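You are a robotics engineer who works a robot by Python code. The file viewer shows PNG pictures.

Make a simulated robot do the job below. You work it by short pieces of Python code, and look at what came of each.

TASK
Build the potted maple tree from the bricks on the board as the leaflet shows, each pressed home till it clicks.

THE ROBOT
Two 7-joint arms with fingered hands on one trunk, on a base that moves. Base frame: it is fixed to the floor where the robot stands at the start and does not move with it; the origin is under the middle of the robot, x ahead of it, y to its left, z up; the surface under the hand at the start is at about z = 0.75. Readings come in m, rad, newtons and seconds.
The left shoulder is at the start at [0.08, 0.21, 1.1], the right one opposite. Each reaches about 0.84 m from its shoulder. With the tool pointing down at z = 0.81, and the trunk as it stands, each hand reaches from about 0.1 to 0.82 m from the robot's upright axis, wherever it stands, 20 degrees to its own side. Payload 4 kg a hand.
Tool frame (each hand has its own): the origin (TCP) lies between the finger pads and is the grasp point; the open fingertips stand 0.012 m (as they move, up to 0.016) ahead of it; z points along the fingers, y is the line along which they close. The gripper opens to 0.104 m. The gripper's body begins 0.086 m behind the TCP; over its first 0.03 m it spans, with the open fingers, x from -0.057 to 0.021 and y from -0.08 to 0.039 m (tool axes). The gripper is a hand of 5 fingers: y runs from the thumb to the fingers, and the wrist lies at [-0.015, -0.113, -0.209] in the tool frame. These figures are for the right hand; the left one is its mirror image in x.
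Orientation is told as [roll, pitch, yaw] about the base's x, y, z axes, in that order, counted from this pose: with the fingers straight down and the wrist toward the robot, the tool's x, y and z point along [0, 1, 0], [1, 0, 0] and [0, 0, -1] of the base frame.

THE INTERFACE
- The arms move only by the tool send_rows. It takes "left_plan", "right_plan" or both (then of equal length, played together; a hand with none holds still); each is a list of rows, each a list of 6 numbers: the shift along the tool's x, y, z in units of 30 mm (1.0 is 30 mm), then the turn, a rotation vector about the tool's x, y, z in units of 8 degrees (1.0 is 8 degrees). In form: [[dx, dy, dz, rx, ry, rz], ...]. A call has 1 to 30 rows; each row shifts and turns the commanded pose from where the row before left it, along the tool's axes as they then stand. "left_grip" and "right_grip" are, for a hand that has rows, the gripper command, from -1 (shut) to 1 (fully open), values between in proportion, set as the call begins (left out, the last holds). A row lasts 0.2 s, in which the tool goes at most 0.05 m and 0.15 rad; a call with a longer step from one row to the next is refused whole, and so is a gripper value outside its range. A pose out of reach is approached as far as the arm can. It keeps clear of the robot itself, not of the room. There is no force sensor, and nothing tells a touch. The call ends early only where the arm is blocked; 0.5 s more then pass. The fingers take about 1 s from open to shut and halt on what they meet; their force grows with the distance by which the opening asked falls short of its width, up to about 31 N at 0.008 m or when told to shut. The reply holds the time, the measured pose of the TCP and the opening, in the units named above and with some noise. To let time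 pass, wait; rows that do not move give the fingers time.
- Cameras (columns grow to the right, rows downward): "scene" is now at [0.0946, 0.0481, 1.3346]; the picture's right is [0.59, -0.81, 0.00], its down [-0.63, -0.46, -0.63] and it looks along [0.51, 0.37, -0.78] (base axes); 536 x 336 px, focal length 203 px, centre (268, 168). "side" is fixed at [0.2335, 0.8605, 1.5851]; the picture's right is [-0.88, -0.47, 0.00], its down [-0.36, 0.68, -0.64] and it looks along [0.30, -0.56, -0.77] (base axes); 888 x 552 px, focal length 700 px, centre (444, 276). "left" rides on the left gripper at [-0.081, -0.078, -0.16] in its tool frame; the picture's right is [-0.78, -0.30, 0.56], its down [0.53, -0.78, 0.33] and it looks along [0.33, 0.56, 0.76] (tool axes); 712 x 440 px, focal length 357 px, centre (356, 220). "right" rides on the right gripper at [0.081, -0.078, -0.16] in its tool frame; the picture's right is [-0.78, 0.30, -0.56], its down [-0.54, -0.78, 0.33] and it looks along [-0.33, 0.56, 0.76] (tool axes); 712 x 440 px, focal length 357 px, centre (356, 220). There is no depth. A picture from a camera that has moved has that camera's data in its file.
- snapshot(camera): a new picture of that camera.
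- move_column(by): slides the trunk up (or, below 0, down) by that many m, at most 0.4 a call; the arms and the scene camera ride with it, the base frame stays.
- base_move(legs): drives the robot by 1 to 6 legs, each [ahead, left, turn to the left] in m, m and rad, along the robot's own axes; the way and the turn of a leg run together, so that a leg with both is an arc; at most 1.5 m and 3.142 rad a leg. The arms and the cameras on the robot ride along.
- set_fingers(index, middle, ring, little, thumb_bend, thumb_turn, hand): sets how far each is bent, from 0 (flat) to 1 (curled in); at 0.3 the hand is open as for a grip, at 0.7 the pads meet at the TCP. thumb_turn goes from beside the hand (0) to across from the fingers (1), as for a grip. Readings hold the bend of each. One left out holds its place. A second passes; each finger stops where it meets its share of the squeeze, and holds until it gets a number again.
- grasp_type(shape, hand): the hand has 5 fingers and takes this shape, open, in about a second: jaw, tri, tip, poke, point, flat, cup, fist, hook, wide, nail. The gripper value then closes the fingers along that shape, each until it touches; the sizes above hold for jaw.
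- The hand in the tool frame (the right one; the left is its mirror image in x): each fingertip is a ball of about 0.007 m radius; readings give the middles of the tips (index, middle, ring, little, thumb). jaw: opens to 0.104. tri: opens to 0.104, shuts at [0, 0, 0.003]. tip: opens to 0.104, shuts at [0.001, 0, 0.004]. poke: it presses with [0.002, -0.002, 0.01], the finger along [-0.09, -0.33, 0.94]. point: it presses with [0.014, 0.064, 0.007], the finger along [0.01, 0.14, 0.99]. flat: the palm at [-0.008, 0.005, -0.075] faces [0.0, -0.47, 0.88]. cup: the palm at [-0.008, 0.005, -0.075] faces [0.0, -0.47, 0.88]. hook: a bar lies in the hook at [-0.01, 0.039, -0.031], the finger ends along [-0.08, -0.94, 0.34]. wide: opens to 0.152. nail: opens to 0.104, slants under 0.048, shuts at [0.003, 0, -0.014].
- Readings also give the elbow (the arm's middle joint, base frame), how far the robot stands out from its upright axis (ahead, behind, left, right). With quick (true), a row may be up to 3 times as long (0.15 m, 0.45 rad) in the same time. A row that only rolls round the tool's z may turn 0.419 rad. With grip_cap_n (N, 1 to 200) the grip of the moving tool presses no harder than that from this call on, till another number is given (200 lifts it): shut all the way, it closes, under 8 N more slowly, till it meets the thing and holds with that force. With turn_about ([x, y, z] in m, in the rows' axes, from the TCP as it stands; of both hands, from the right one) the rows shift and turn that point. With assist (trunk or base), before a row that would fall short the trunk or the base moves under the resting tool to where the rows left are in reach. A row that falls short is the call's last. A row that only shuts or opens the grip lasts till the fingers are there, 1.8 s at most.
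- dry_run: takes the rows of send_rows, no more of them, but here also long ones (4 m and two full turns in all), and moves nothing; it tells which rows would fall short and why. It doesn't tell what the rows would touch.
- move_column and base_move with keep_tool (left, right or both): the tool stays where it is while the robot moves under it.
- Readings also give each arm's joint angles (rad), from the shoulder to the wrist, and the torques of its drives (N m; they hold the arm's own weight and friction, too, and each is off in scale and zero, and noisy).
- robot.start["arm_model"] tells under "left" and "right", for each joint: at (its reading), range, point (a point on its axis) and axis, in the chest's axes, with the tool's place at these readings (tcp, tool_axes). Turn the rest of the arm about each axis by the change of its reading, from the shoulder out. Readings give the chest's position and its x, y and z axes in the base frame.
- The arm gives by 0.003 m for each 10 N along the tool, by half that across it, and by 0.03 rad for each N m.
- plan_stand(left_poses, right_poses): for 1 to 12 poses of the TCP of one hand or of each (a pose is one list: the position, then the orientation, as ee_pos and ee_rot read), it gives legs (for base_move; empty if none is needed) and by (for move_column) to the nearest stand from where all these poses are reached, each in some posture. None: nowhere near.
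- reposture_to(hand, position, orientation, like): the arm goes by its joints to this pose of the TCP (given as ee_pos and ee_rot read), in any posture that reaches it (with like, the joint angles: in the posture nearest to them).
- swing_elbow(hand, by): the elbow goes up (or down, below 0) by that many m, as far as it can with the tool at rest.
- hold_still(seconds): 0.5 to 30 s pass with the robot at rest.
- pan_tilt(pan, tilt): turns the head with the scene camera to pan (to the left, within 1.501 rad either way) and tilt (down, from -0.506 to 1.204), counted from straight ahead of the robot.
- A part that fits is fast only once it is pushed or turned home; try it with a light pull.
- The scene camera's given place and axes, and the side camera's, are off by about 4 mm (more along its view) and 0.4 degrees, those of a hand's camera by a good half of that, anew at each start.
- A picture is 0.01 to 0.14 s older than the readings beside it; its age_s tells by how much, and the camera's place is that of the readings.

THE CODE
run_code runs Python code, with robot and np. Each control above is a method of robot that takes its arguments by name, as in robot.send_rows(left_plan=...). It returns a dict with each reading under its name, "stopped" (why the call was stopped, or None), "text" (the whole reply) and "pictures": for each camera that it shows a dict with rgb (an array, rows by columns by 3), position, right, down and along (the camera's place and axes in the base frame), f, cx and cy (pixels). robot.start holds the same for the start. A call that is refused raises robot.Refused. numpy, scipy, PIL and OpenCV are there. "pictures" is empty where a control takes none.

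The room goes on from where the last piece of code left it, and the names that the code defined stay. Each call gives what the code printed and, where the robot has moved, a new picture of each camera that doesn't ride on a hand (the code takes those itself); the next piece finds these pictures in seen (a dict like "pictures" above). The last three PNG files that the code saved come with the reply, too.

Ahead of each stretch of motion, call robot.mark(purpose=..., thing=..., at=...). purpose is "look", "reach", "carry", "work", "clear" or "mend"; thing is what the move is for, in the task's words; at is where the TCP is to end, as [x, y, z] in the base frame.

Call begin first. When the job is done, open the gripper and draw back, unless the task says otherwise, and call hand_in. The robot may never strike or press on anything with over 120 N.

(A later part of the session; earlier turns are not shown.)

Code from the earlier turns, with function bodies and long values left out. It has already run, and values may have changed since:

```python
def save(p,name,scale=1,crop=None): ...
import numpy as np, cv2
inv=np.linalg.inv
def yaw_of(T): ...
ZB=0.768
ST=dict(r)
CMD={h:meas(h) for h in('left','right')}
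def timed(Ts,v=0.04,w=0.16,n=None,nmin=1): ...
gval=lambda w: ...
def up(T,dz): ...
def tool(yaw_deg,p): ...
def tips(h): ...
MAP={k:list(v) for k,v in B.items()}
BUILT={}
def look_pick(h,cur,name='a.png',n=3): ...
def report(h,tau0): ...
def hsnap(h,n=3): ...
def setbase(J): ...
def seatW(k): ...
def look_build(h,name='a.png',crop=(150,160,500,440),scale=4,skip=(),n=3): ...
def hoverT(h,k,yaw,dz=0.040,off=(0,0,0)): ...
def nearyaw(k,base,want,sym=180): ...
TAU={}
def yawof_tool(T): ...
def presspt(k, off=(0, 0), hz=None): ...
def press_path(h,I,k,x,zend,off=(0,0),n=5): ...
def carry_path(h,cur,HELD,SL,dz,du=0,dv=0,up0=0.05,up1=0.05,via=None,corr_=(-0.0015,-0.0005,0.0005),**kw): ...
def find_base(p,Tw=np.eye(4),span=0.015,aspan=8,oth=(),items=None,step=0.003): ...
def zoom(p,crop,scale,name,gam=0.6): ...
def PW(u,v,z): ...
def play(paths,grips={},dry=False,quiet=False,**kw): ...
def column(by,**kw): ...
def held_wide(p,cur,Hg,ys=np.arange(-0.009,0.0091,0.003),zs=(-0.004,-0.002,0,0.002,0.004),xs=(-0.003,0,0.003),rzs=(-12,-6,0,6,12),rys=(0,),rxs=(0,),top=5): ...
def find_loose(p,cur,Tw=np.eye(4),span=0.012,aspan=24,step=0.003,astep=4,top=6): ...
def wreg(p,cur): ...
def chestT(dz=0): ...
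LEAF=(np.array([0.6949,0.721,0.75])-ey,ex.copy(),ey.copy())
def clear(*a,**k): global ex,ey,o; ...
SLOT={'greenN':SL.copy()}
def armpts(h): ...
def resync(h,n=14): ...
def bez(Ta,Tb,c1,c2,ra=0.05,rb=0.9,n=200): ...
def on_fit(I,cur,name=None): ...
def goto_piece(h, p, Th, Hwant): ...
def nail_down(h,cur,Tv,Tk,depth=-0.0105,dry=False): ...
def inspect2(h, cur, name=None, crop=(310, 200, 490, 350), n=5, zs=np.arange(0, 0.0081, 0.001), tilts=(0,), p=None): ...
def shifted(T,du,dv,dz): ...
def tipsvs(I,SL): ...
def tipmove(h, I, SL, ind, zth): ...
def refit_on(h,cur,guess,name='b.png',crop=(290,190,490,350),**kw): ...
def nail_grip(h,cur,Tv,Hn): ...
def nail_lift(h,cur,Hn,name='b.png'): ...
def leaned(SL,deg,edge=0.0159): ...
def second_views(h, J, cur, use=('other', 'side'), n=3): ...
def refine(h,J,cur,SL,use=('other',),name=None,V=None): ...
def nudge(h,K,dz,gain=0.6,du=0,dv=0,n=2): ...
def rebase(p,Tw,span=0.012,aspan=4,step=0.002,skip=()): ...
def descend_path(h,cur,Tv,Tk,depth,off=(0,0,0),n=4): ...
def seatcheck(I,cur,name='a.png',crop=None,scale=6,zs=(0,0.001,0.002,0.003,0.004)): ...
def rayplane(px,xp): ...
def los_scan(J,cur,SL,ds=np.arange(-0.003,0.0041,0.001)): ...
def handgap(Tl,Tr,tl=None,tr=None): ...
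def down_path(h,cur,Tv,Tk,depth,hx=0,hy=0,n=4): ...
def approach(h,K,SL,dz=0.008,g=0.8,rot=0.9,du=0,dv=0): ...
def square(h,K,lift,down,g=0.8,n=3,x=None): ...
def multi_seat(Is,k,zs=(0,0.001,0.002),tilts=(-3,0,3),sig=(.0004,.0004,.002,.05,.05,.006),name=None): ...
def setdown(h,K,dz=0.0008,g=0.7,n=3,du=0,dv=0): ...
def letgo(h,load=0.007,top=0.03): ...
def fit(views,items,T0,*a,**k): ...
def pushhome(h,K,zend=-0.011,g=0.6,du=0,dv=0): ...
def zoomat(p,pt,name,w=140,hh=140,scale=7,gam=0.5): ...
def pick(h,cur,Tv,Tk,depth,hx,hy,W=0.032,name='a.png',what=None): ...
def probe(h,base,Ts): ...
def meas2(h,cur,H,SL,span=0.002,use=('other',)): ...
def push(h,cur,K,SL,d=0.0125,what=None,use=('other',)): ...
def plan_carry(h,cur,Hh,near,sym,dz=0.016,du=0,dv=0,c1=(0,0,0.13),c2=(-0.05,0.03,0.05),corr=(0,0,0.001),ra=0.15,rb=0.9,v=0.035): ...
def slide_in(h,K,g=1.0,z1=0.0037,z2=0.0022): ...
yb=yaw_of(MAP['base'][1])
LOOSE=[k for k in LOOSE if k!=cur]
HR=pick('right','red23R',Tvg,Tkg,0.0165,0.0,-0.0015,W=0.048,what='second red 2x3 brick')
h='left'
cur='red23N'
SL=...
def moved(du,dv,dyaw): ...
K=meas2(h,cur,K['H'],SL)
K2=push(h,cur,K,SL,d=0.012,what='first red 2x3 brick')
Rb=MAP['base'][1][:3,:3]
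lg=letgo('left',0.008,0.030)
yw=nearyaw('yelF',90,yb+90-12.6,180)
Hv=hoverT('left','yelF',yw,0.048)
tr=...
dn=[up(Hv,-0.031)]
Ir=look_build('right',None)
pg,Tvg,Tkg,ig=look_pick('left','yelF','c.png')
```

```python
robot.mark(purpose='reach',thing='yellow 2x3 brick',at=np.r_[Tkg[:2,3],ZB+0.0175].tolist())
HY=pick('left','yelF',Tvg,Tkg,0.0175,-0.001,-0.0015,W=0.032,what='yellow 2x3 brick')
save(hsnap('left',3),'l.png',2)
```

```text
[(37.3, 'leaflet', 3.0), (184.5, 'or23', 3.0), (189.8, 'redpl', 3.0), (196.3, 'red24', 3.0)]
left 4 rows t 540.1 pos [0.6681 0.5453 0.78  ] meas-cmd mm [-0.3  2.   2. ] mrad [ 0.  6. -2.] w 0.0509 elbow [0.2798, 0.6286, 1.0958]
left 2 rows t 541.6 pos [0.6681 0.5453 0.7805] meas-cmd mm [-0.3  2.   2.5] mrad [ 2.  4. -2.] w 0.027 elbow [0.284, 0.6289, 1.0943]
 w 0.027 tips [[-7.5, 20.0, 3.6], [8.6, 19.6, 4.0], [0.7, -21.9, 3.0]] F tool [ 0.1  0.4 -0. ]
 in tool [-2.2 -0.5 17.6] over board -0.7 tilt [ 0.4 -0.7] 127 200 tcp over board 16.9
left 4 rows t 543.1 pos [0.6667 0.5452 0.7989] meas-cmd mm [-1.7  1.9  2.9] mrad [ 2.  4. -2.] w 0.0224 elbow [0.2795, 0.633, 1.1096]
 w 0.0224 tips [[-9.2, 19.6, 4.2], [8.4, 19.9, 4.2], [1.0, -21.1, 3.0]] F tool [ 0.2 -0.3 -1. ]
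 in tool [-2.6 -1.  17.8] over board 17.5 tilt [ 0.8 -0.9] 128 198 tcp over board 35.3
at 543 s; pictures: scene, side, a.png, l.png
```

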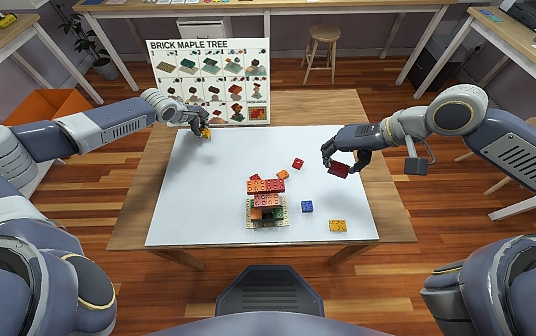

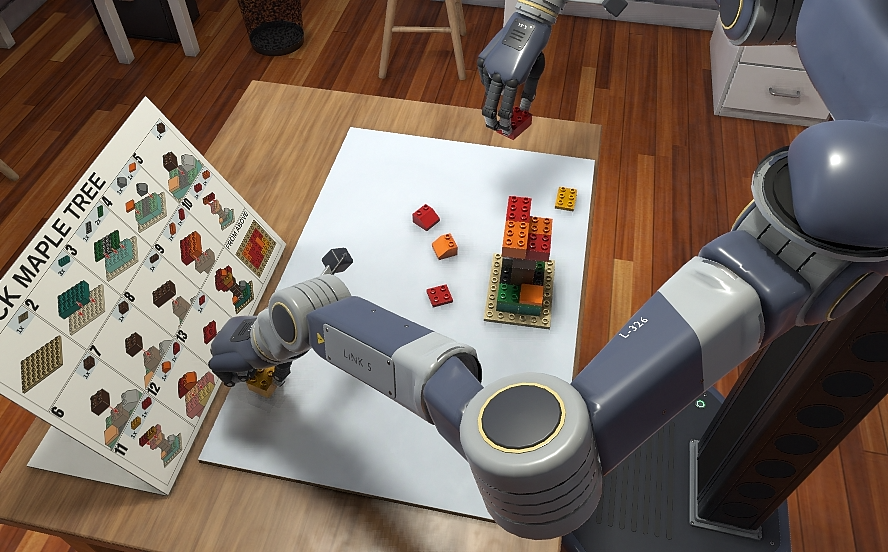

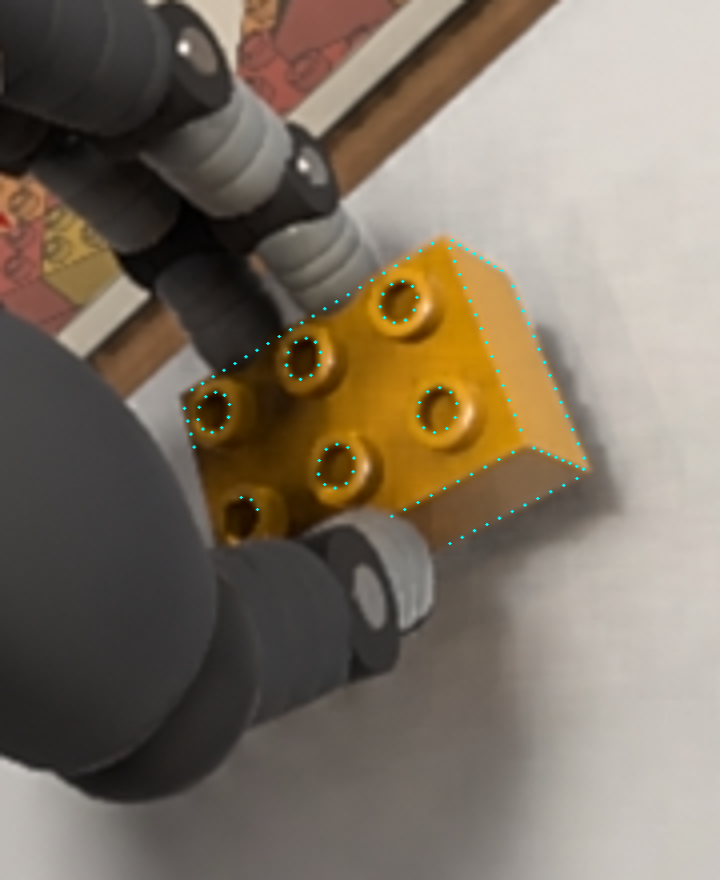

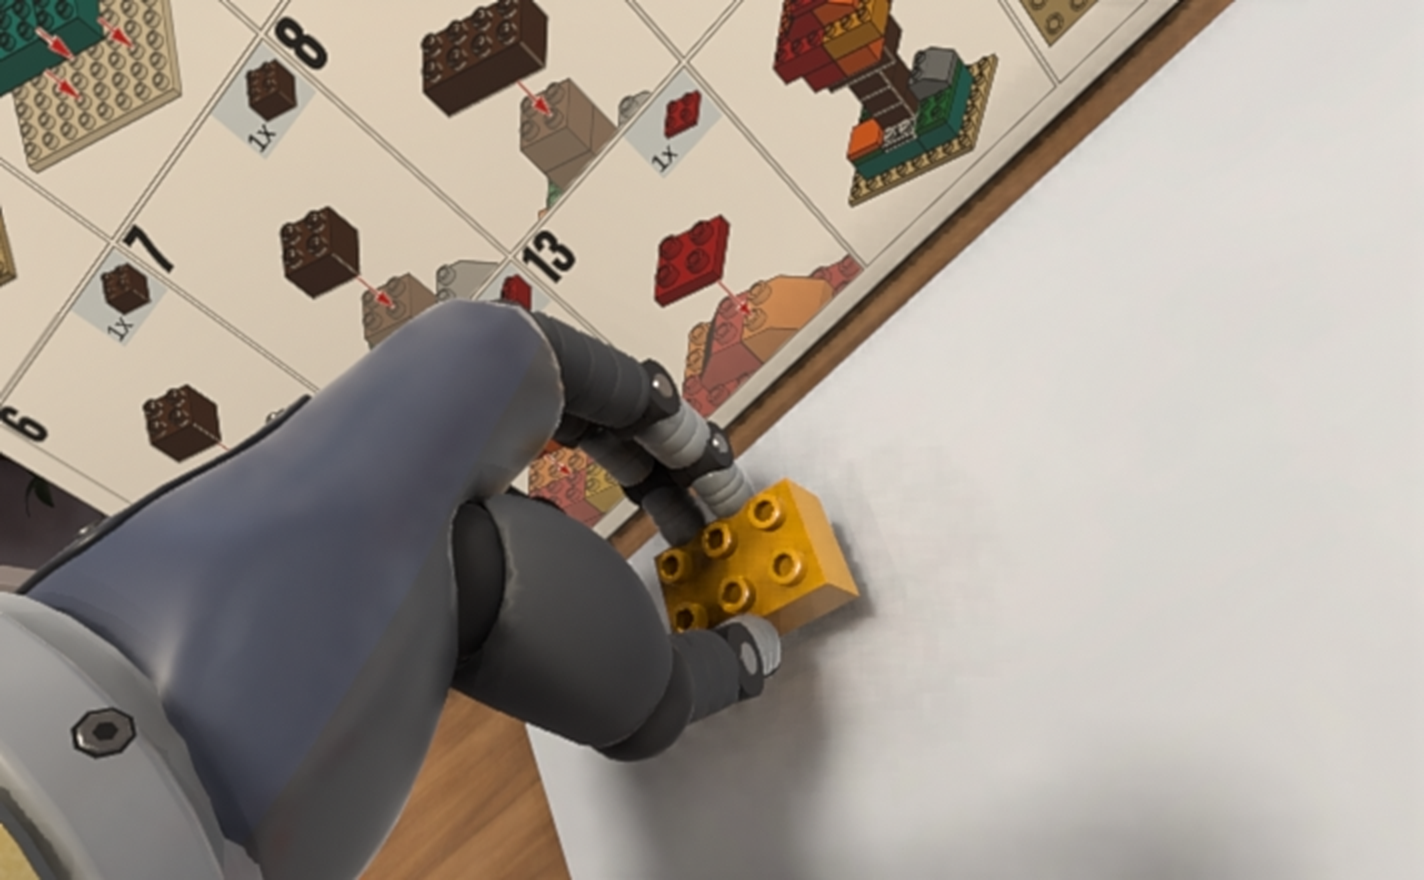

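```python
LOOSE.remove('yelF')
h='right';cur='red23R'
par,SL=plan_carry(h,cur,HR,yb+180,180,dz=0.032,du=0,dv=-0.005,c1=(-0.05,-0.03,0.025),c2=(0.04,-0.01,0.03),corr=(0.001,0.0,0.0),ra=0.05,rb=0.85,v=0.025)
WL=tool(yb+90-55,PW(-0.215,0.02,0.18))
pal=timed(bez(CMD['left'],WL,CMD['left'][:3,3]+Rb@np.array([0,-0.03,0.08]),WL[:3,3]+Rb@np.array([-0.01,0.07,0.0])),n=len(par))
print(len(pal),len(par),handgap(pal,par),clear('left',pal,held=(MAP['yelF'][0],HY),tp=tips('left')))
print(handgap([pal[-1]],[up(par[-1],-0.03)]),clear('right',[up(par[-1],-0.03)],tp=tips('right')))
play({'left':pal,'right':par},dry=True)
```

```text
13 yaw 110.1 [(10.8, 'or23', 12.0), (10.8, 'red23N', 12.0), (27.7, 'or24', 12.0), (27.7, 'red24', 12.0)] (181, 12, [-85.0, -85.0, -168.0, 32.0], [-40.0, 25.0, -45.0, 11.0])
14 rows every row is in reach
right fingertips at the last pose, as now bent (base frame): [[0.395, 0.274, 0.892], [0.412, 0.28, 0.892], [0.437, 0.255, 0.961], [0.449, 0.257, 0.966], [0.423, 0.224, 0.893]]
13 13 (101, 12, [-8.0, 38.0, -42.0, 11.0], [-8.0, 41.0, -43.0, 11.0]) [(65.9, 'leaflet', 0.0), (133.6, 'or23', 12.0), (155.2, 'red24', 12.0), (164.1, 'brown24', 12.0)]
(103, 0, [-8.0, 38.0, -42.0, 11.0], [-40.0, 30.0, -70.0, 11.0]) [(4.4, 'or23', 0.0), (5.2, 'or24', 0.0), (5.8, 'red24', 0.0), (10.9, 'red23N', 0.0)]
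13 rows every row is in reach
left fingertips at the last pose, as now bent (base frame): [[0.395, 0.425, 0.94], [0.406, 0.439, 0.941], [0.396, 0.466, 1.01], [0.403, 0.476, 1.016], [0.369, 0.457, 0.942]]
right fingertips at the last pose, as now bent (base frame): [[0.395, 0.274, 0.936], [0.412, 0.28, 0.936], [0.437, 0.255, 1.005], [0.449, 0.257, 1.01], [0.423, 0.224, 0.937]]
at 543 s; pictures: scene, side
```

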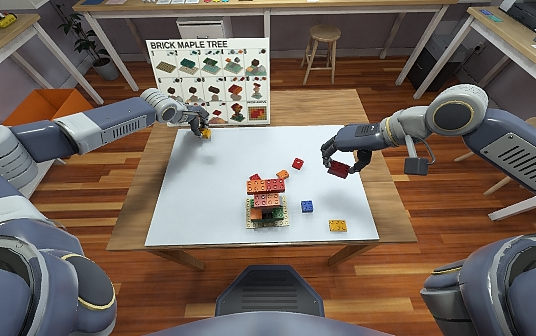

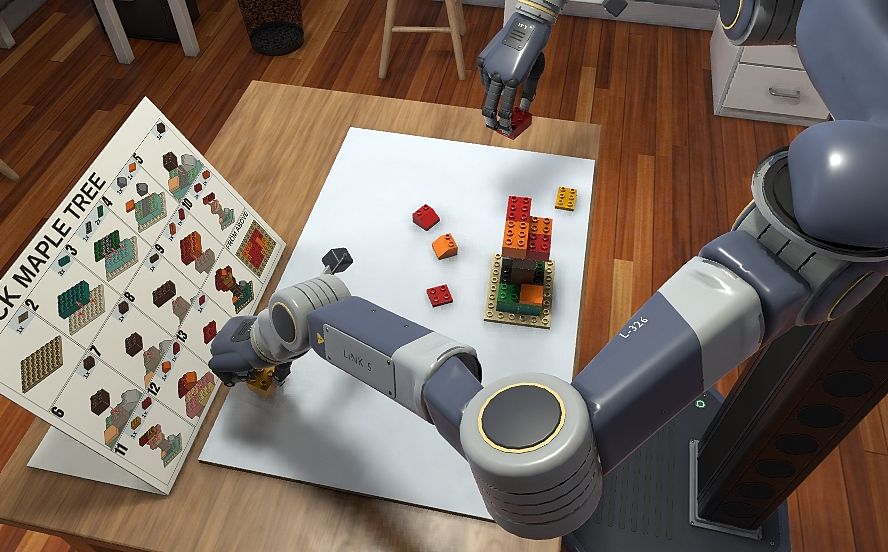

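```python
WL=tool(yb+90-58,PW(-0.19,0.02,0.18))
pal=timed(bez(CMD['left'],WL,CMD['left'][:3,3]+Rb@np.array([0,-0.03,0.08]),WL[:3,3]+Rb@np.array([-0.01,0.07,0.0])),n=len(par))
print(handgap(pal,par),clear('left',pal,held=(MAP['yelF'][0],HY),tp=tips('left')))
robot.mark(purpose='carry',thing='second red 2x3 brick',at=par[-1][:3,3].tolist())
play({'left':pal,'right':par})
K=meas2(h,cur,HR,SL,span=0.004)
zoomat(K['p'],(K['Tb']@SL)[:3,3]+[0,0,0.02],'a.png',200,170,5)
zoomat(K['V'][0],(K['Tb']@SL)[:3,3]+[0,0,0.02],'b.png',200,170,5)
```

```text
(77, 12, [-8.0, 38.0, -42.0, 11.0], [-8.0, 41.0, -43.0, 11.0]) [(66.2, 'leaflet', 0.0), (109.5, 'or23', 12.0), (131.9, 'red24', 12.0), (141.2, 'brown24', 12.0)]
left 13 rows t 546.9 pos [0.392  0.4219 0.9438] meas-cmd mm [-1.7  2.2  1.1] mrad [ 4.  0. -1.] w 0.0232 elbow [0.0509, 0.6489, 1.1739]
right 13 rows t 546.9 pos [0.4144 0.2482 0.9395] meas-cmd mm [ 2.9 -2.2 -0.8] mrad [ 3.  3. -2.] w 0.0388 elbow [0.5347, -0.1473, 1.1306]
  world [ 0.26 -0.25  0.04 -0.16 -0.2  -0.18] 4 21 0.17 sd [1.54 1.58 1.99 3.92 3.87 3.89]
  build [ 0.1   0.6  -0.62 -0.51  0.13  0.54] 831 1342 0.29 sd [0.08 0.1  0.27 0.99 0.84 1.59]
  held [ 0.44 -0.14  0.31  3.53 -5.25  0.7 ] 159 224 0.22 sd [0.27 0.25 0.53 8.07 9.94 5.53]
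  in tool [ 3.3 -0.4 17.2] [ 0.2  -0.3   0.04]
held vs seat (u,v,z mm; deg): [ 1.58 -4.45 32.05] [ 0.15 -0.18 -0.18]
   other [ 0.8 -0.7  0.7  1.7  0.2  3.2] 1131 build [-0.  -0.   0.  -0.   0.  -0.6] 770 1236
   [(-3, 204), (-2, 209), (-1, 212), (0, 214), (1, 211), (2, 211), (3, 207), (4, 202)]
  multi 214 302 sd [0.16 0.12 0.27 6.93 9.62 4.9 ] in tool [ 3.4 -0.4 17.2]
held vs seat (u,v,z mm; deg): [ 1.6  -4.51 32.07] [-0.08 -0.2  -0.13]
  =>  [ 1.59 -4.49 32.06] [ 0.   -0.19 -0.15] meas-cmd [ 2.9 -2.2 -0.8]
at 547 s; pictures: scene, side, a.png, b.png
```

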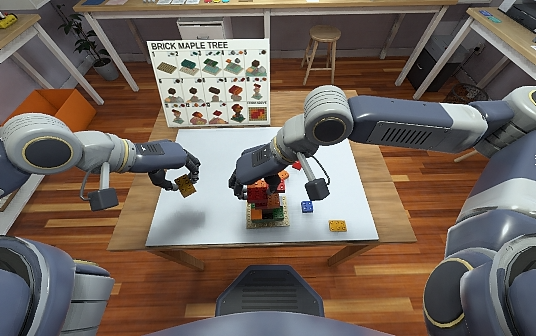

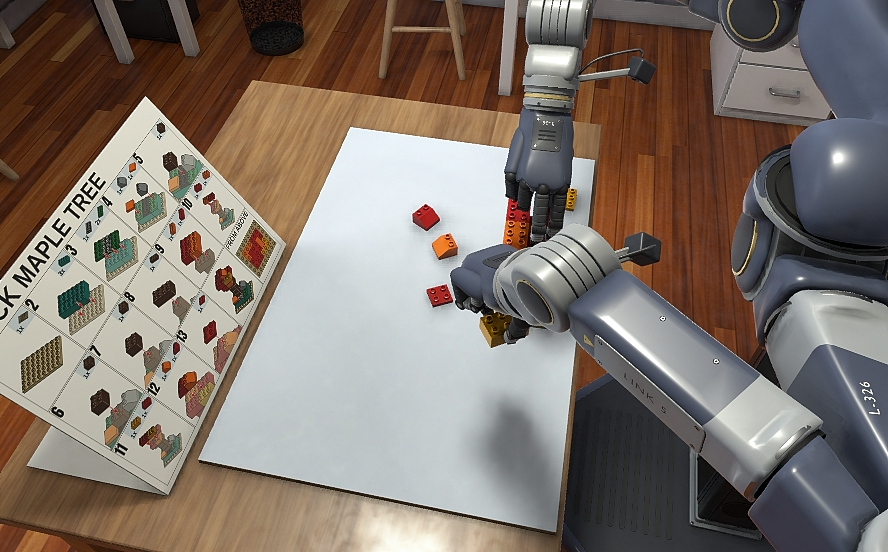

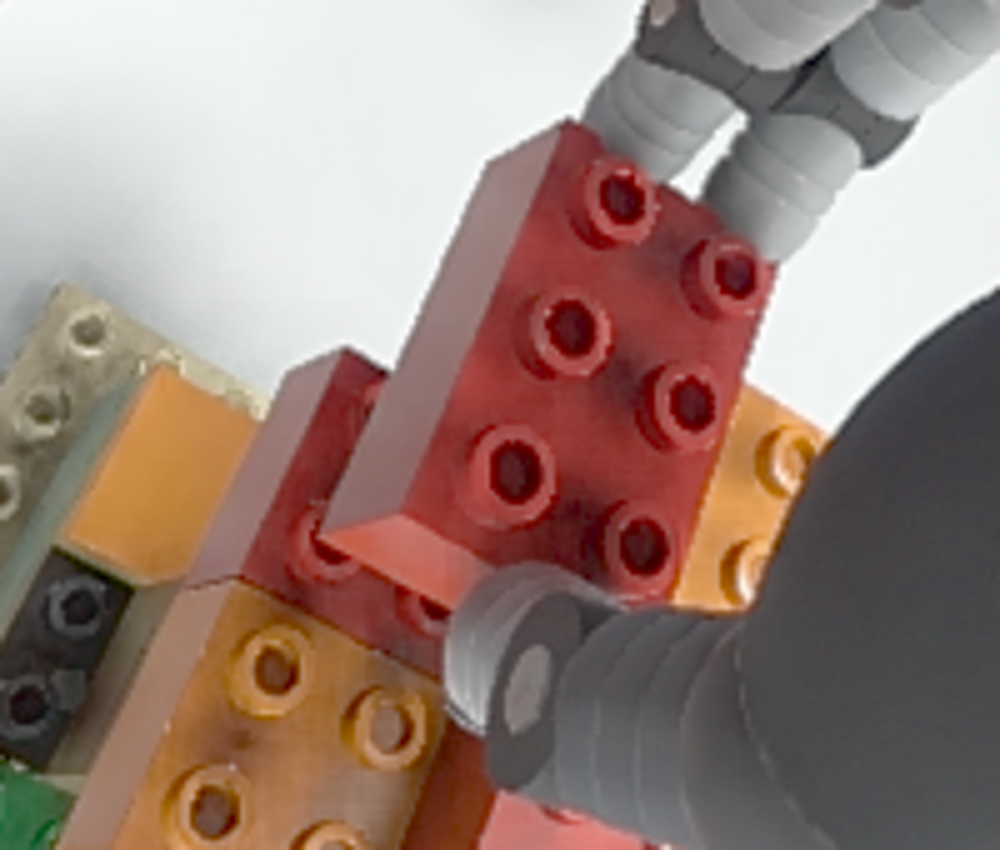

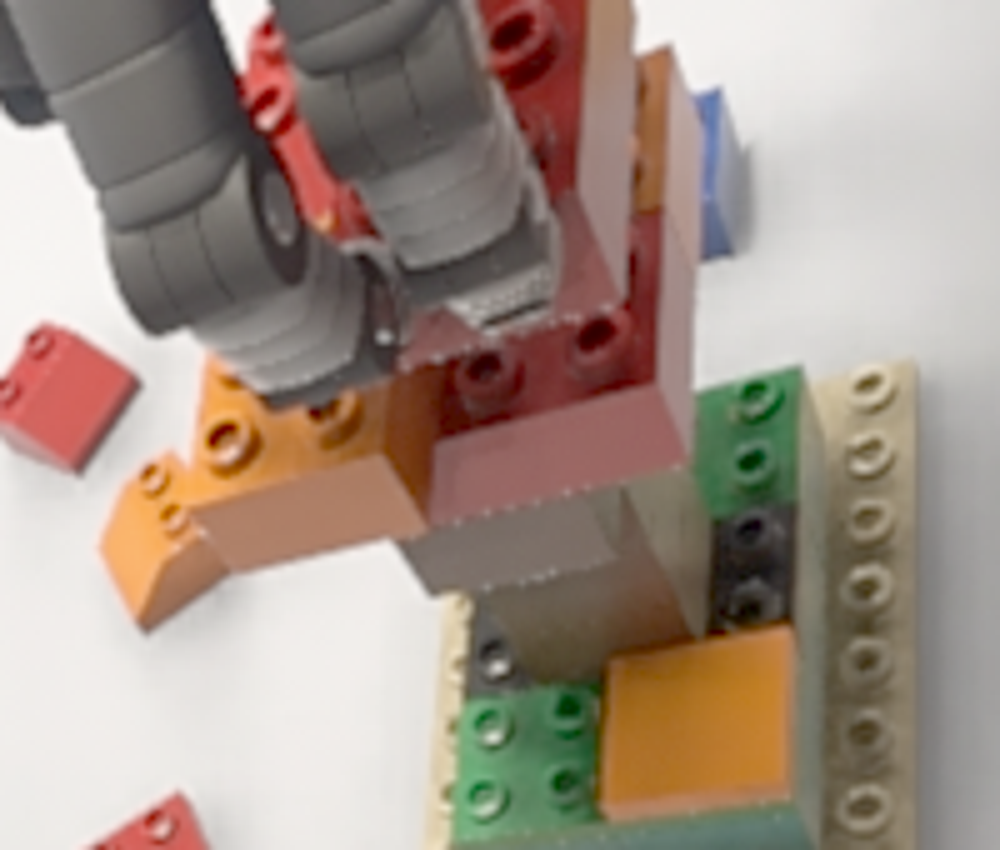

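```python
pa=approach(h,K,SL,dz=0.0065,g=0.8,rot=0.8,dv=-0.0022)
robot.mark(purpose='carry',thing='second red 2x3 brick',at=pa[-1][:3,3].tolist())
play({h:pa}); TAU[h]=ST[h+'_joint torques']
K=meas2(h,cur,K['H'],SL)
zoomat(K['V'][0],(K['Tb']@SL)[:3,3]+[0,0,0.01],'b.png',170,150,6)
```

```text
right 3 rows t 547.9 pos [0.4134 0.2507 0.9147] meas-cmd mm [ 0.6 -1.5 -0. ] mrad [ 0.  3. -4.] w 0.0388 elbow [0.535, -0.1449, 1.1168]
  world [0. 0. 0. 0. 0. 0.] 0 1 9.0 sd [9. 9. 9. 9. 9. 9.]
  build [ 0.46  0.49 -0.45 -2.06 -0.3   0.26] 797 1227 0.28 sd [0.08 0.09 0.24 1.01 0.85 1.55]
  held [-0.    0.02  0.05  6.05  1.58 -0.66] 147 224 0.23 sd [ 0.31  0.28  0.59  9.08 10.65  6.24]
  in tool [ 3.3 -0.4 17.2] [ 0.35  0.09 -0.04]
held vs seat (u,v,z mm; deg): [-0.95 -3.45  6.14] [ 0.23 -0.13 -0.1 ]
   other [ 0.6 -0.4  0.4  1.2 -1.5  2.3] 1000 build [-0.   0.   0.   0.  -0.  -0.4] 653 1078
   [(-3, 170), (-2, 211), (-1, 218), (0, 218), (1, 222), (2, 214), (3, 175), (4, 159)]
  multi 222 349 sd [0.13 0.11 0.22 8.07 9.35 4.79] in tool [ 3.3 -0.4 17.3]
held vs seat (u,v,z mm; deg): [-1.02 -3.42  6.  ] [ 0.05 -0.06 -0.04]
  =>  [-1.   -3.43  6.05] [ 0.11 -0.08 -0.06] meas-cmd [ 0.6 -1.5 -0. ]
at 548 s; pictures: scene, side, b.png
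```

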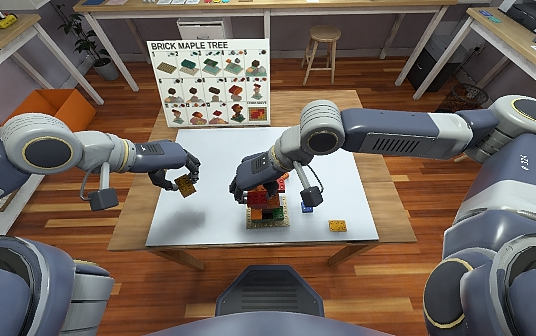

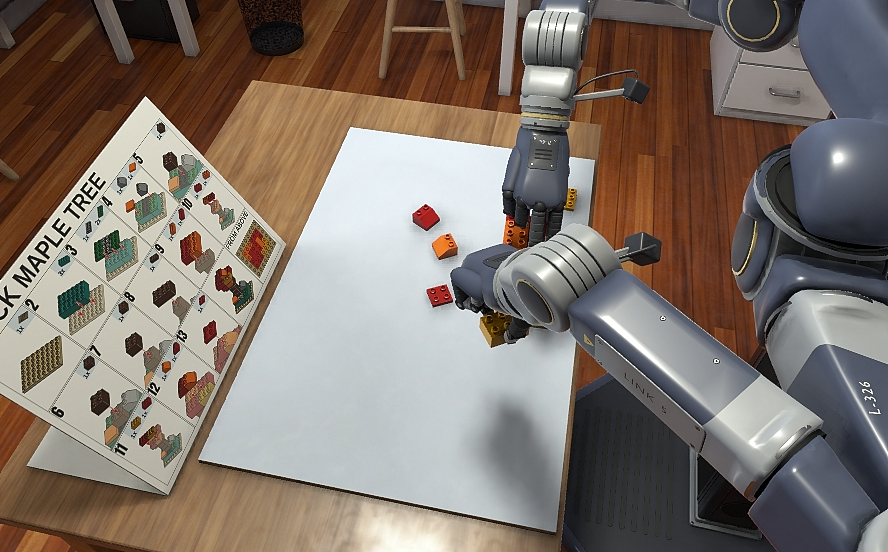

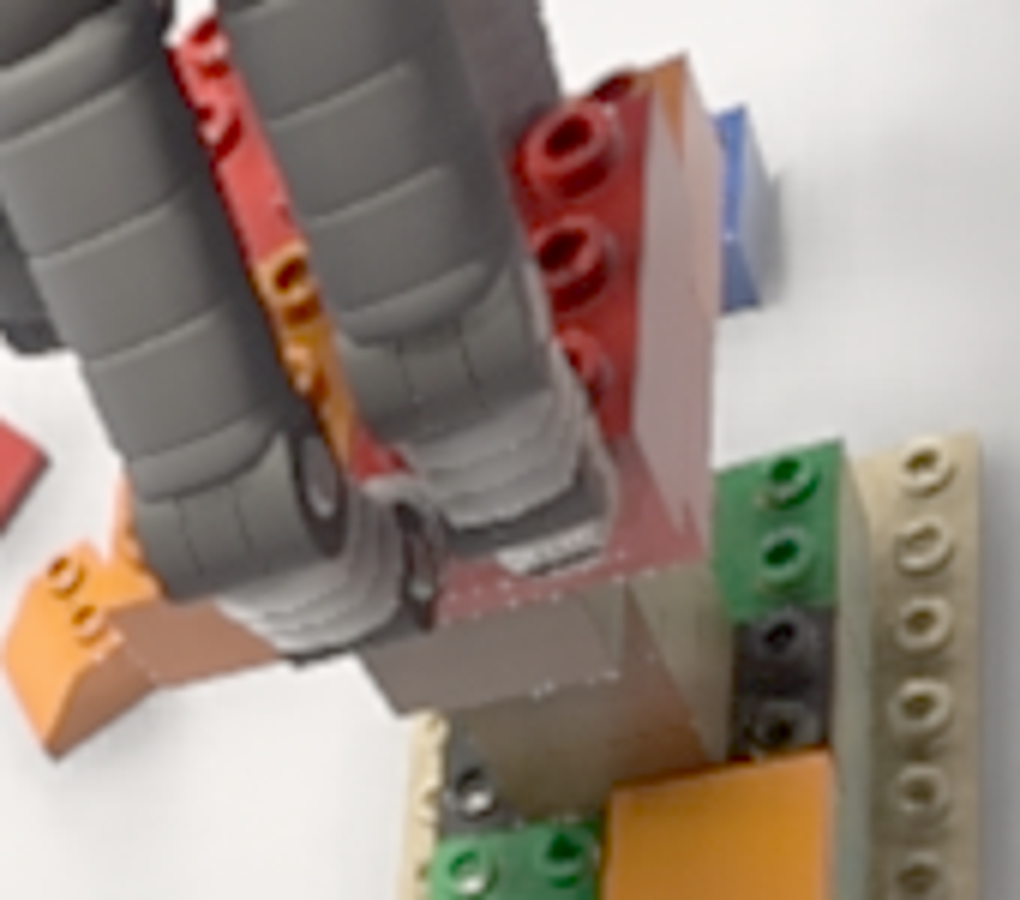

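```python
pa=slide_in(h,K,1.08,z1=0.0042,z2=0.0024)
robot.mark(purpose='carry',thing='second red 2x3 brick',at=pa[-1][:3,3].tolist())
play({h:pa})
K=meas2(h,cur,K['H'],SL); report(h,TAU[h])
```

```text
right 5 rows t 549.2 pos [0.4166 0.2522 0.911 ] meas-cmd mm [-0.1 -0.2 -0.1] mrad [ 0.  3. -5.] w 0.0388 elbow [0.5317, -0.1477, 1.1147]
  world [0. 0. 0. 0. 0. 0.] 0 1 9.0 sd [9. 9. 9. 9. 9. 9.]
  build [ 0.09 -1.2  -0.33 -1.99  1.1   0.2 ] 837 1252 0.29 sd [0.08 0.09 0.23 0.95 0.83 1.49]
  held [ 0.16 -0.21  0.47 -2.34 -3.2  -4.07] 155 224 0.27 sd [ 0.32  0.27  0.63  8.4  11.32  6.12]
  in tool [ 3.5 -0.5 16.8] [-0.13 -0.18 -0.23]
held vs seat (u,v,z mm; deg): [ 0.47 -0.32  3.97] [-0.02 -0.2  -0.3 ]
   other [ 3.  -0.5 -0.7 -0.2  2.1 -0.8] 958 build [ 0.  -0.   0.1  0.1 -0.2  0.1] 631 1114
   [(-3, 183), (-2, 217), (-1, 234), (0, 239), (1, 237), (2, 238), (3, 188), (4, 182)]
  multi 239 340 sd [0.13 0.1  0.23 7.12 9.74 4.71] in tool [ 3.5 -0.5 16.9]
held vs seat (u,v,z mm; deg): [ 0.44 -0.33  3.86] [-0.01 -0.23 -0.16]
  =>  [ 0.45 -0.32  3.9 ] [-0.02 -0.22 -0.21] meas-cmd [-0.1 -0.2 -0.1]
 w 0.0388 tips [[8.8, 27.6, 4.0], [-9.0, 27.2, 4.3], [0.0, -27.6, 3.0]] F tool [-0.1  0.  -1.1]
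at 549 s; pictures: scene, side
```

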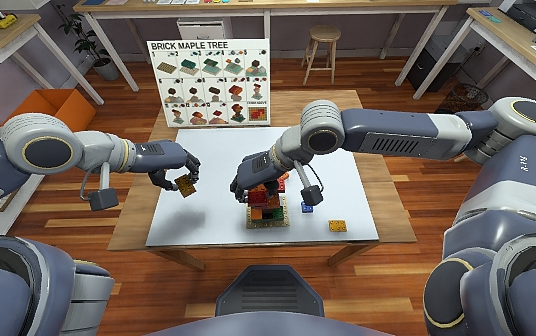

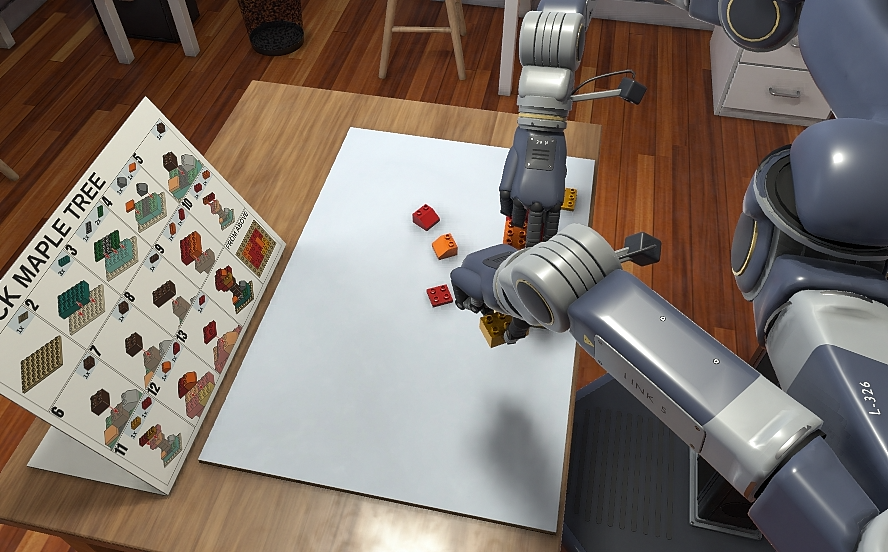

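```python
pa=nudge(h,K,0.0026,gain=1.0,n=2)
robot.mark(purpose='carry',thing='second red 2x3 brick',at=pa[-1][:3,3].tolist())
play({h:pa})
K=meas2(h,cur,K['H'],SL); report(h,TAU[h])
```

```text
right 2 rows t 549.7 pos [0.4179 0.2516 0.9107] meas-cmd mm [ 1.1 -1.3  0.9] mrad [ 0.  3. -5.] w 0.0389 elbow [0.5367, -0.145, 1.1142]
  world [0. 0. 0. 0. 0. 0.] 0 1 9.0 sd [9. 9. 9. 9. 9. 9.]
  build [ 0.09 -0.71  0.04 -0.98 -1.02 -0.63] 808 1244 0.29 sd [0.08 0.09 0.24 0.95 0.84 1.51]
  held [  0.21  -0.27   0.36 -14.17  -3.13  -3.82] 154 219 0.27 sd [ 0.33  0.27  0.62  8.31 11.51  6.13]
  in tool [ 3.9 -0.7 16.6] [-0.81 -0.18 -0.22]
held vs seat (u,v,z mm; deg): [ 0.43 -0.26  3.58] [-0.92 -0.29 -0.29]
   other [ 2.1 -0.3 -0.4 -0.7  0.5 -0.3] 966 build [-0.   0.   0.1  0.1 -0.2  0.5] 662 1086
   [(-3, 192), (-2, 218), (-1, 230), (0, 234), (1, 239), (2, 238), (3, 200), (4, 183)]
  multi 239 340 sd [0.14 0.1  0.24 6.92 9.73 4.7 ] in tool [ 3.9 -0.6 16.9]
held vs seat (u,v,z mm; deg): [ 0.29 -0.2   3.28] [-1.03 -0.3  -0.19]
  =>  [ 0.33 -0.22  3.38] [-1.   -0.3  -0.22] meas-cmd [ 1.1 -1.3  0.9]
 w 0.0389 tips [[8.8, 27.6, 4.0], [-9.0, 27.2, 4.3], [1.3, -27.9, 3.2]] F tool [ 0.8 -2.5 -5.4]
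at 550 s; pictures: scene, side
```

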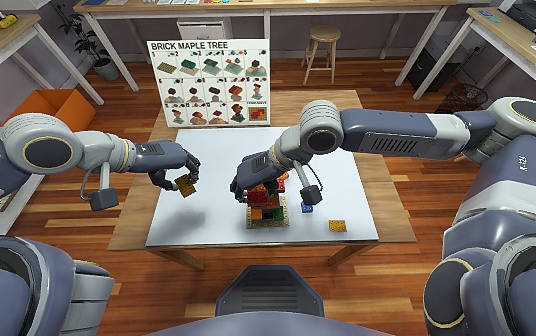

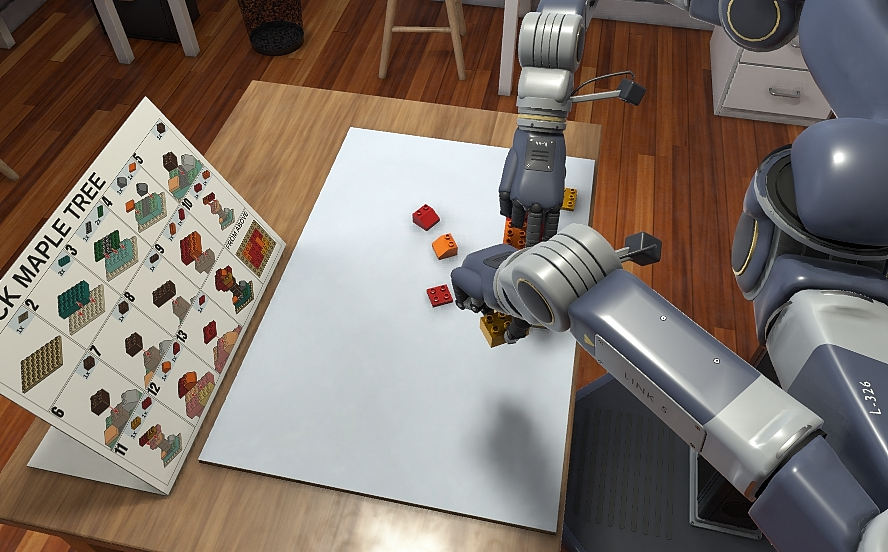

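```python
K2=push(h,cur,K,SL,d=0.0115,what='second red 2x3 brick')
```

```text
right 4 rows t 551.1 pos [0.416  0.2545 0.9043] meas-cmd mm [-0.8  1.6  6. ] mrad [ 1.  1. -0.] w 0.0402 elbow [0.5352, -0.1447, 1.112]
F [ 5.  -1.7 24. ] w 0.0402
  world [0. 0. 0. 0. 0. 0.] 0 1 9.0 sd [9. 9. 9. 9. 9. 9.]
  build [  0.23   0.12   0.41   0.94 -12.21   0.9 ] 691 1239 0.35 sd [0.08 0.09 0.25 1.07 1.08 1.68]
  held [ -0.19  -0.2   -0.35  11.29 -21.26  -6.34] 127 192 0.25 sd [ 0.56  0.44  0.92 10.03 13.32  7.61]
  in tool [ 3.9 -0.7 15.2] [ 0.65 -1.22 -0.36]
held vs seat (u,v,z mm; deg): [-0.78  0.28 -1.36] [-0.36 -0.76 -0.19]
   other [ 2.1 -0.2 -0.7 -1.6 -0.3 -0.8] 937 build [ 0.   0.  -0.   0.  -0.   0.1] 578 1035
   [(-3, 194), (-2, 211), (-1, 216), (0, 216), (1, 158), (2, 148), (3, 137), (4, 133)]
  multi 216 341 sd [0.16 0.11 0.24 8.49 9.97 4.78] in tool [ 4.5 -1.3 14.3]
held vs seat (u,v,z mm; deg): [-0.11 -0.23 -0.48] [-0.7  -1.31 -0.38]
  =>  [-0.33 -0.06 -0.78] [-0.59 -1.12 -0.31] meas-cmd [-0.8  1.6  6. ]
at 551 s; pictures: scene, side, a.png, b.png
```

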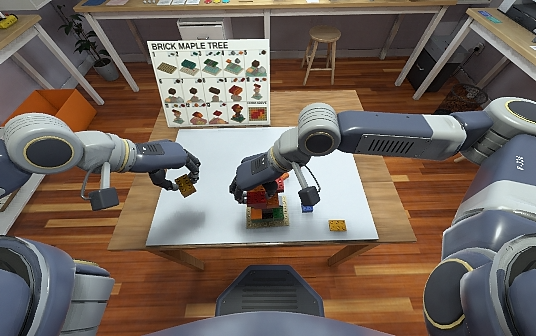

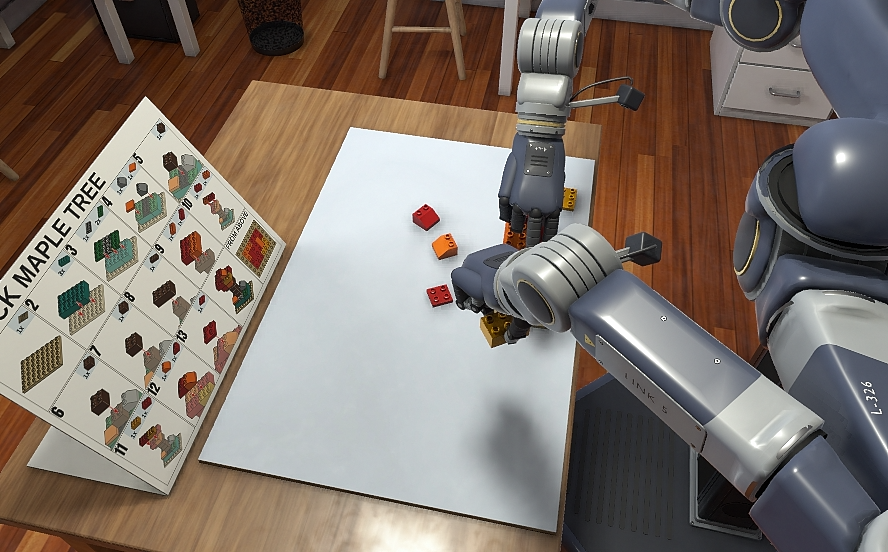

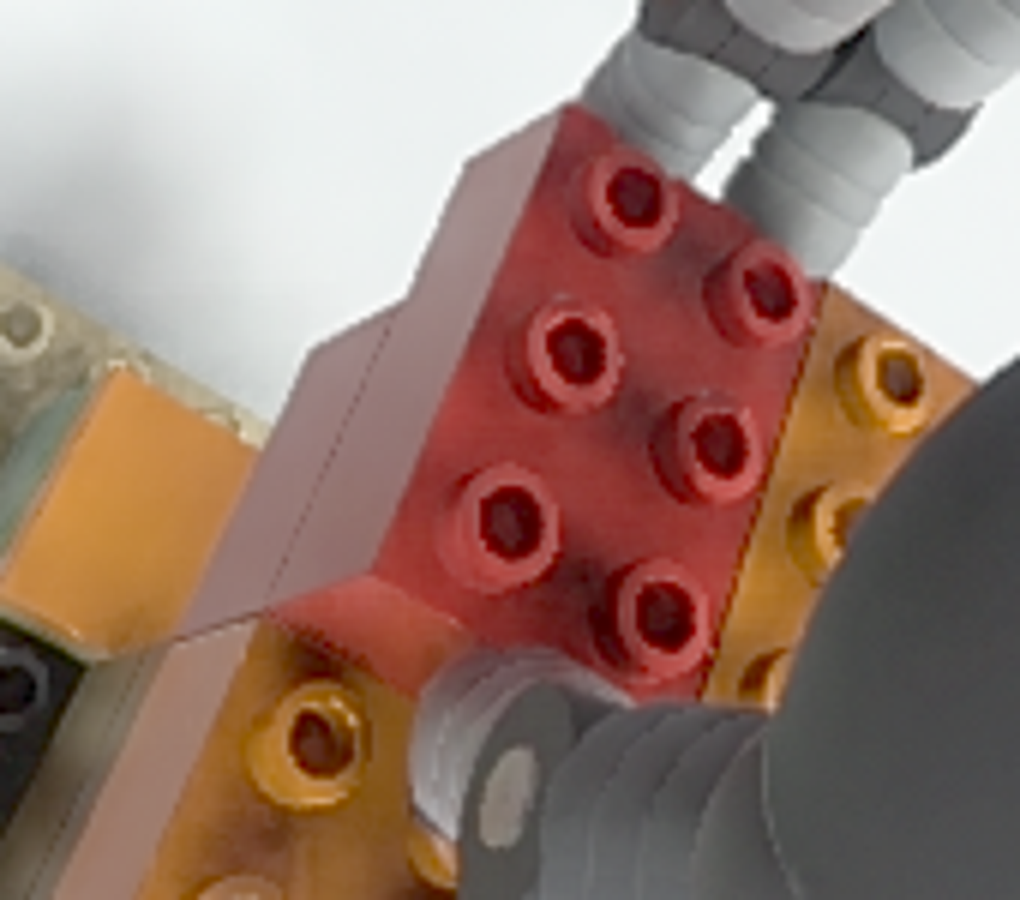

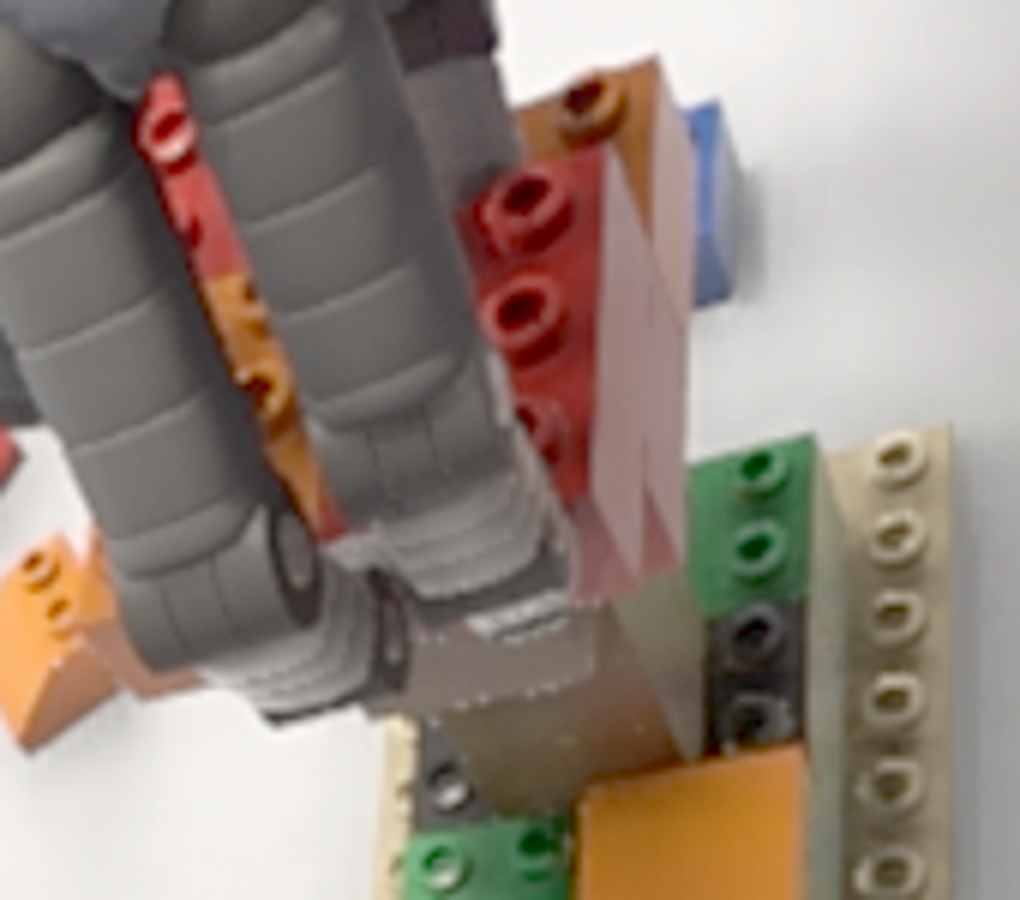

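```python
BUILT[cur]=SL.copy()
lg=letgo('right',0.0065,0.030)
for k in ('rslope','oslope'):
    print(k,np.round(inv(MAP['base'][1])@MAP[k][1],3)[:2],np.round(SLOT[k],3)[:2], vars(MAP[k][0]).keys())
# tool yaw at the pick so that the slope ends in its slot with the hand at psi 0
def pickyaw(k,psi): return yaw_of(MAP[k][1])-yaw_of(MAP['base'][1]@SLOT[k])+yb+90+psi
for k in ('rslope','oslope'): print(k,(pickyaw(k,0)-yb-90+180)%360-180)
yw=(pickyaw('rslope',0)-yb-90+180)%360-180+yb+90
Hv=hoverT('right','rslope',yw,0.046);Hv[:3,3]-=Hv[:3,0]*0.003
tr=timed(bez(lg[-1],Hv,lg[-1][:3,3]+Rb@np.array([0.03,0.0,0.05]),Hv[:3,3]+Rb@np.array([0.0,-0.01,0.16]),0.1,0.9),v=0.035)
print(len(tr),clear('right',tr),handgap([CMD['left']]*len(tr),tr))
dn=[up(Hv,-0.033)];print(clear('right',dn,skip=('rslope',)))
play({'right':lg+tr+dn},dry=True)
```

```text
rslope [[-0.544  0.839  0.     0.12 ]
 [-0.839 -0.544  0.     0.164]] [[-1.    -0.     0.    -0.016]
 [ 0.    -1.     0.     0.   ]] dict_keys(['nx', 'ny', 'kind', 'd', 'h', 'a', 'b', 'planes', 'E', 'Ln', 'studs'])
oslope [[-0.493 -0.87   0.     0.062]
 [ 0.87  -0.493  0.     0.125]] [[1.    0.    0.    0.016]
 [0.    1.    0.    0.   ]] dict_keys(['nx', 'ny', 'kind', 'd', 'h', 'a', 'b', 'planes', 'E', 'Ln', 'studs'])
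rslope 57.048455295974065
oslope 119.5564143116506
13 [(14.6, 'rslope', 12.0), (18.3, 'red23R', 0.0), (19.9, 'or23', 0.0), (21.4, 'red23N', 0.0)] (78, 0, [-8.0, 38.0, -42.0, 11.0], [-8.0, 43.0, -44.0, 11.0])
[(27.9, 'oslope', 0.0), (70.5, 'red23N', 0.0), (91.9, 'or24', 0.0), (103.7, 'brown24', 0.0)]
19 rows every row is in reach
right fingertips at the last pose, as now bent (base frame): [[0.633, 0.205, 0.771], [0.649, 0.201, 0.772], [0.658, 0.166, 0.84], [0.669, 0.161, 0.845], [0.627, 0.149, 0.772]]
at 551 s; pictures: scene, side
```

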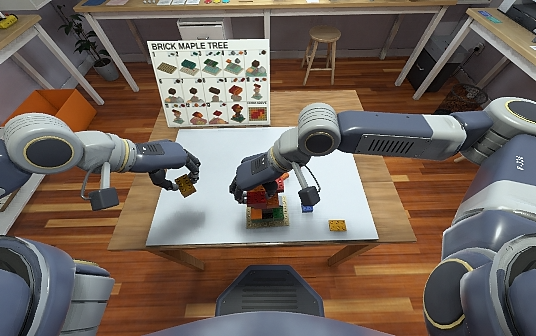

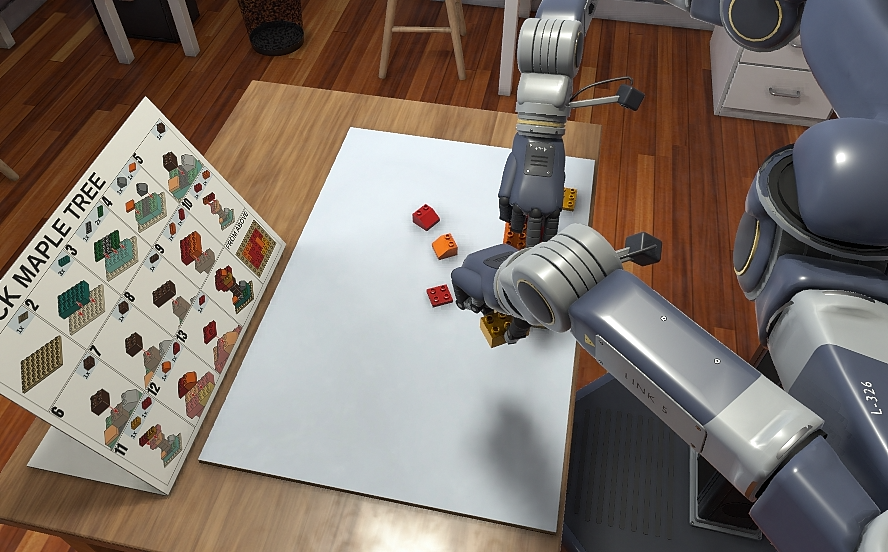

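```python
robot.mark(purpose='clear',thing='second red 2x3 brick',at=lg[-1][:3,3].tolist())
play({'right':lg},{'right':gval(0.060)})
robot.mark(purpose='reach',thing='red slope',at=tr[-1][:3,3].tolist())
play({'right':tr},{'right':gval(0.052)})
Ir=look_build('left',None)
for k in ('red23R','red24','or23'): multi_seat([Ir],k,zs=(0,0.001),tilts=(-2,2))
zoomat(Ir['p'],(Ir['Tb']@SLOT['red23R'])[:3,3],'b.png',170,150,6)
pg,Tvg,Tkg,ig=look_pick('right','rslope','c.png')
```

```text
right 5 rows t 553.2 pos [0.4205 0.2533 0.9345] meas-cmd mm [ 3.7  0.4 -0.3] mrad [-6.  0.  2.] w 0.0596 elbow [0.5356, -0.1407, 1.1287]
right 13 rows t 556.3 pos [0.6346 0.1776 0.8071] meas-cmd mm [ 1.3  1.7 -1.5] mrad [-2.  5.  5.] w 0.0518 elbow [0.4903, -0.2022, 1.0565]
  world [ 0.7 -0.6 -0.1 -0.2 -1.1  2.2] 331 build [ -0.    0.8   0.1  -2.5 -12.8  -0.4] 1142 2050
   red23R (142, [-0.05, -0.04, -0.26], [-0.1, -1.0, 0.1]) of 252
   red23R (142, [-0.09, -0.06, -0.65], [-0.4, -0.3, 0.1]) of 252
   red23R (133, [-0.1, 0.02, 0.35], [0.5, -1.7, 0.1]) of 252
   red24 (31, [0.01, -0.08, 0.38], [1.5, -2.4, -0.0]) of 46
   red24 (30, [-0.02, 0.01, -0.17], [1.3, 1.2, -0.1]) of 46
   red24 (28, [0.0, -0.05, -0.3], [1.4, -2.7, -0.0]) of 46
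   or23 (151, [-0.02, 0.02, -0.33], [-0.2, -0.4, 0.0]) of 192
   or23 (149, [0.05, -0.05, -0.15], [-0.2, -0.9, -0.1]) of 192
   or23 (147, [-0.02, 0.08, -0.24], [0.2, -0.6, -0.1]) of 192
world [ 0.68 -0.08 -1.63  2.32 -1.85 -1.06] 534 819 0.35
brick [-0.45  0.06  0.06 -0.02 -0.12  8.17] 106 142 0.36 sd [ 0.16  0.14  0.2   1.99  1.99 10.02]
vis-cmd [1.  1.  1.4] [-5.   4.8  5.4] brick in tool [ 1.4 -3.3 47.3]
at 556 s; pictures: scene, side, b.png, c.png
```

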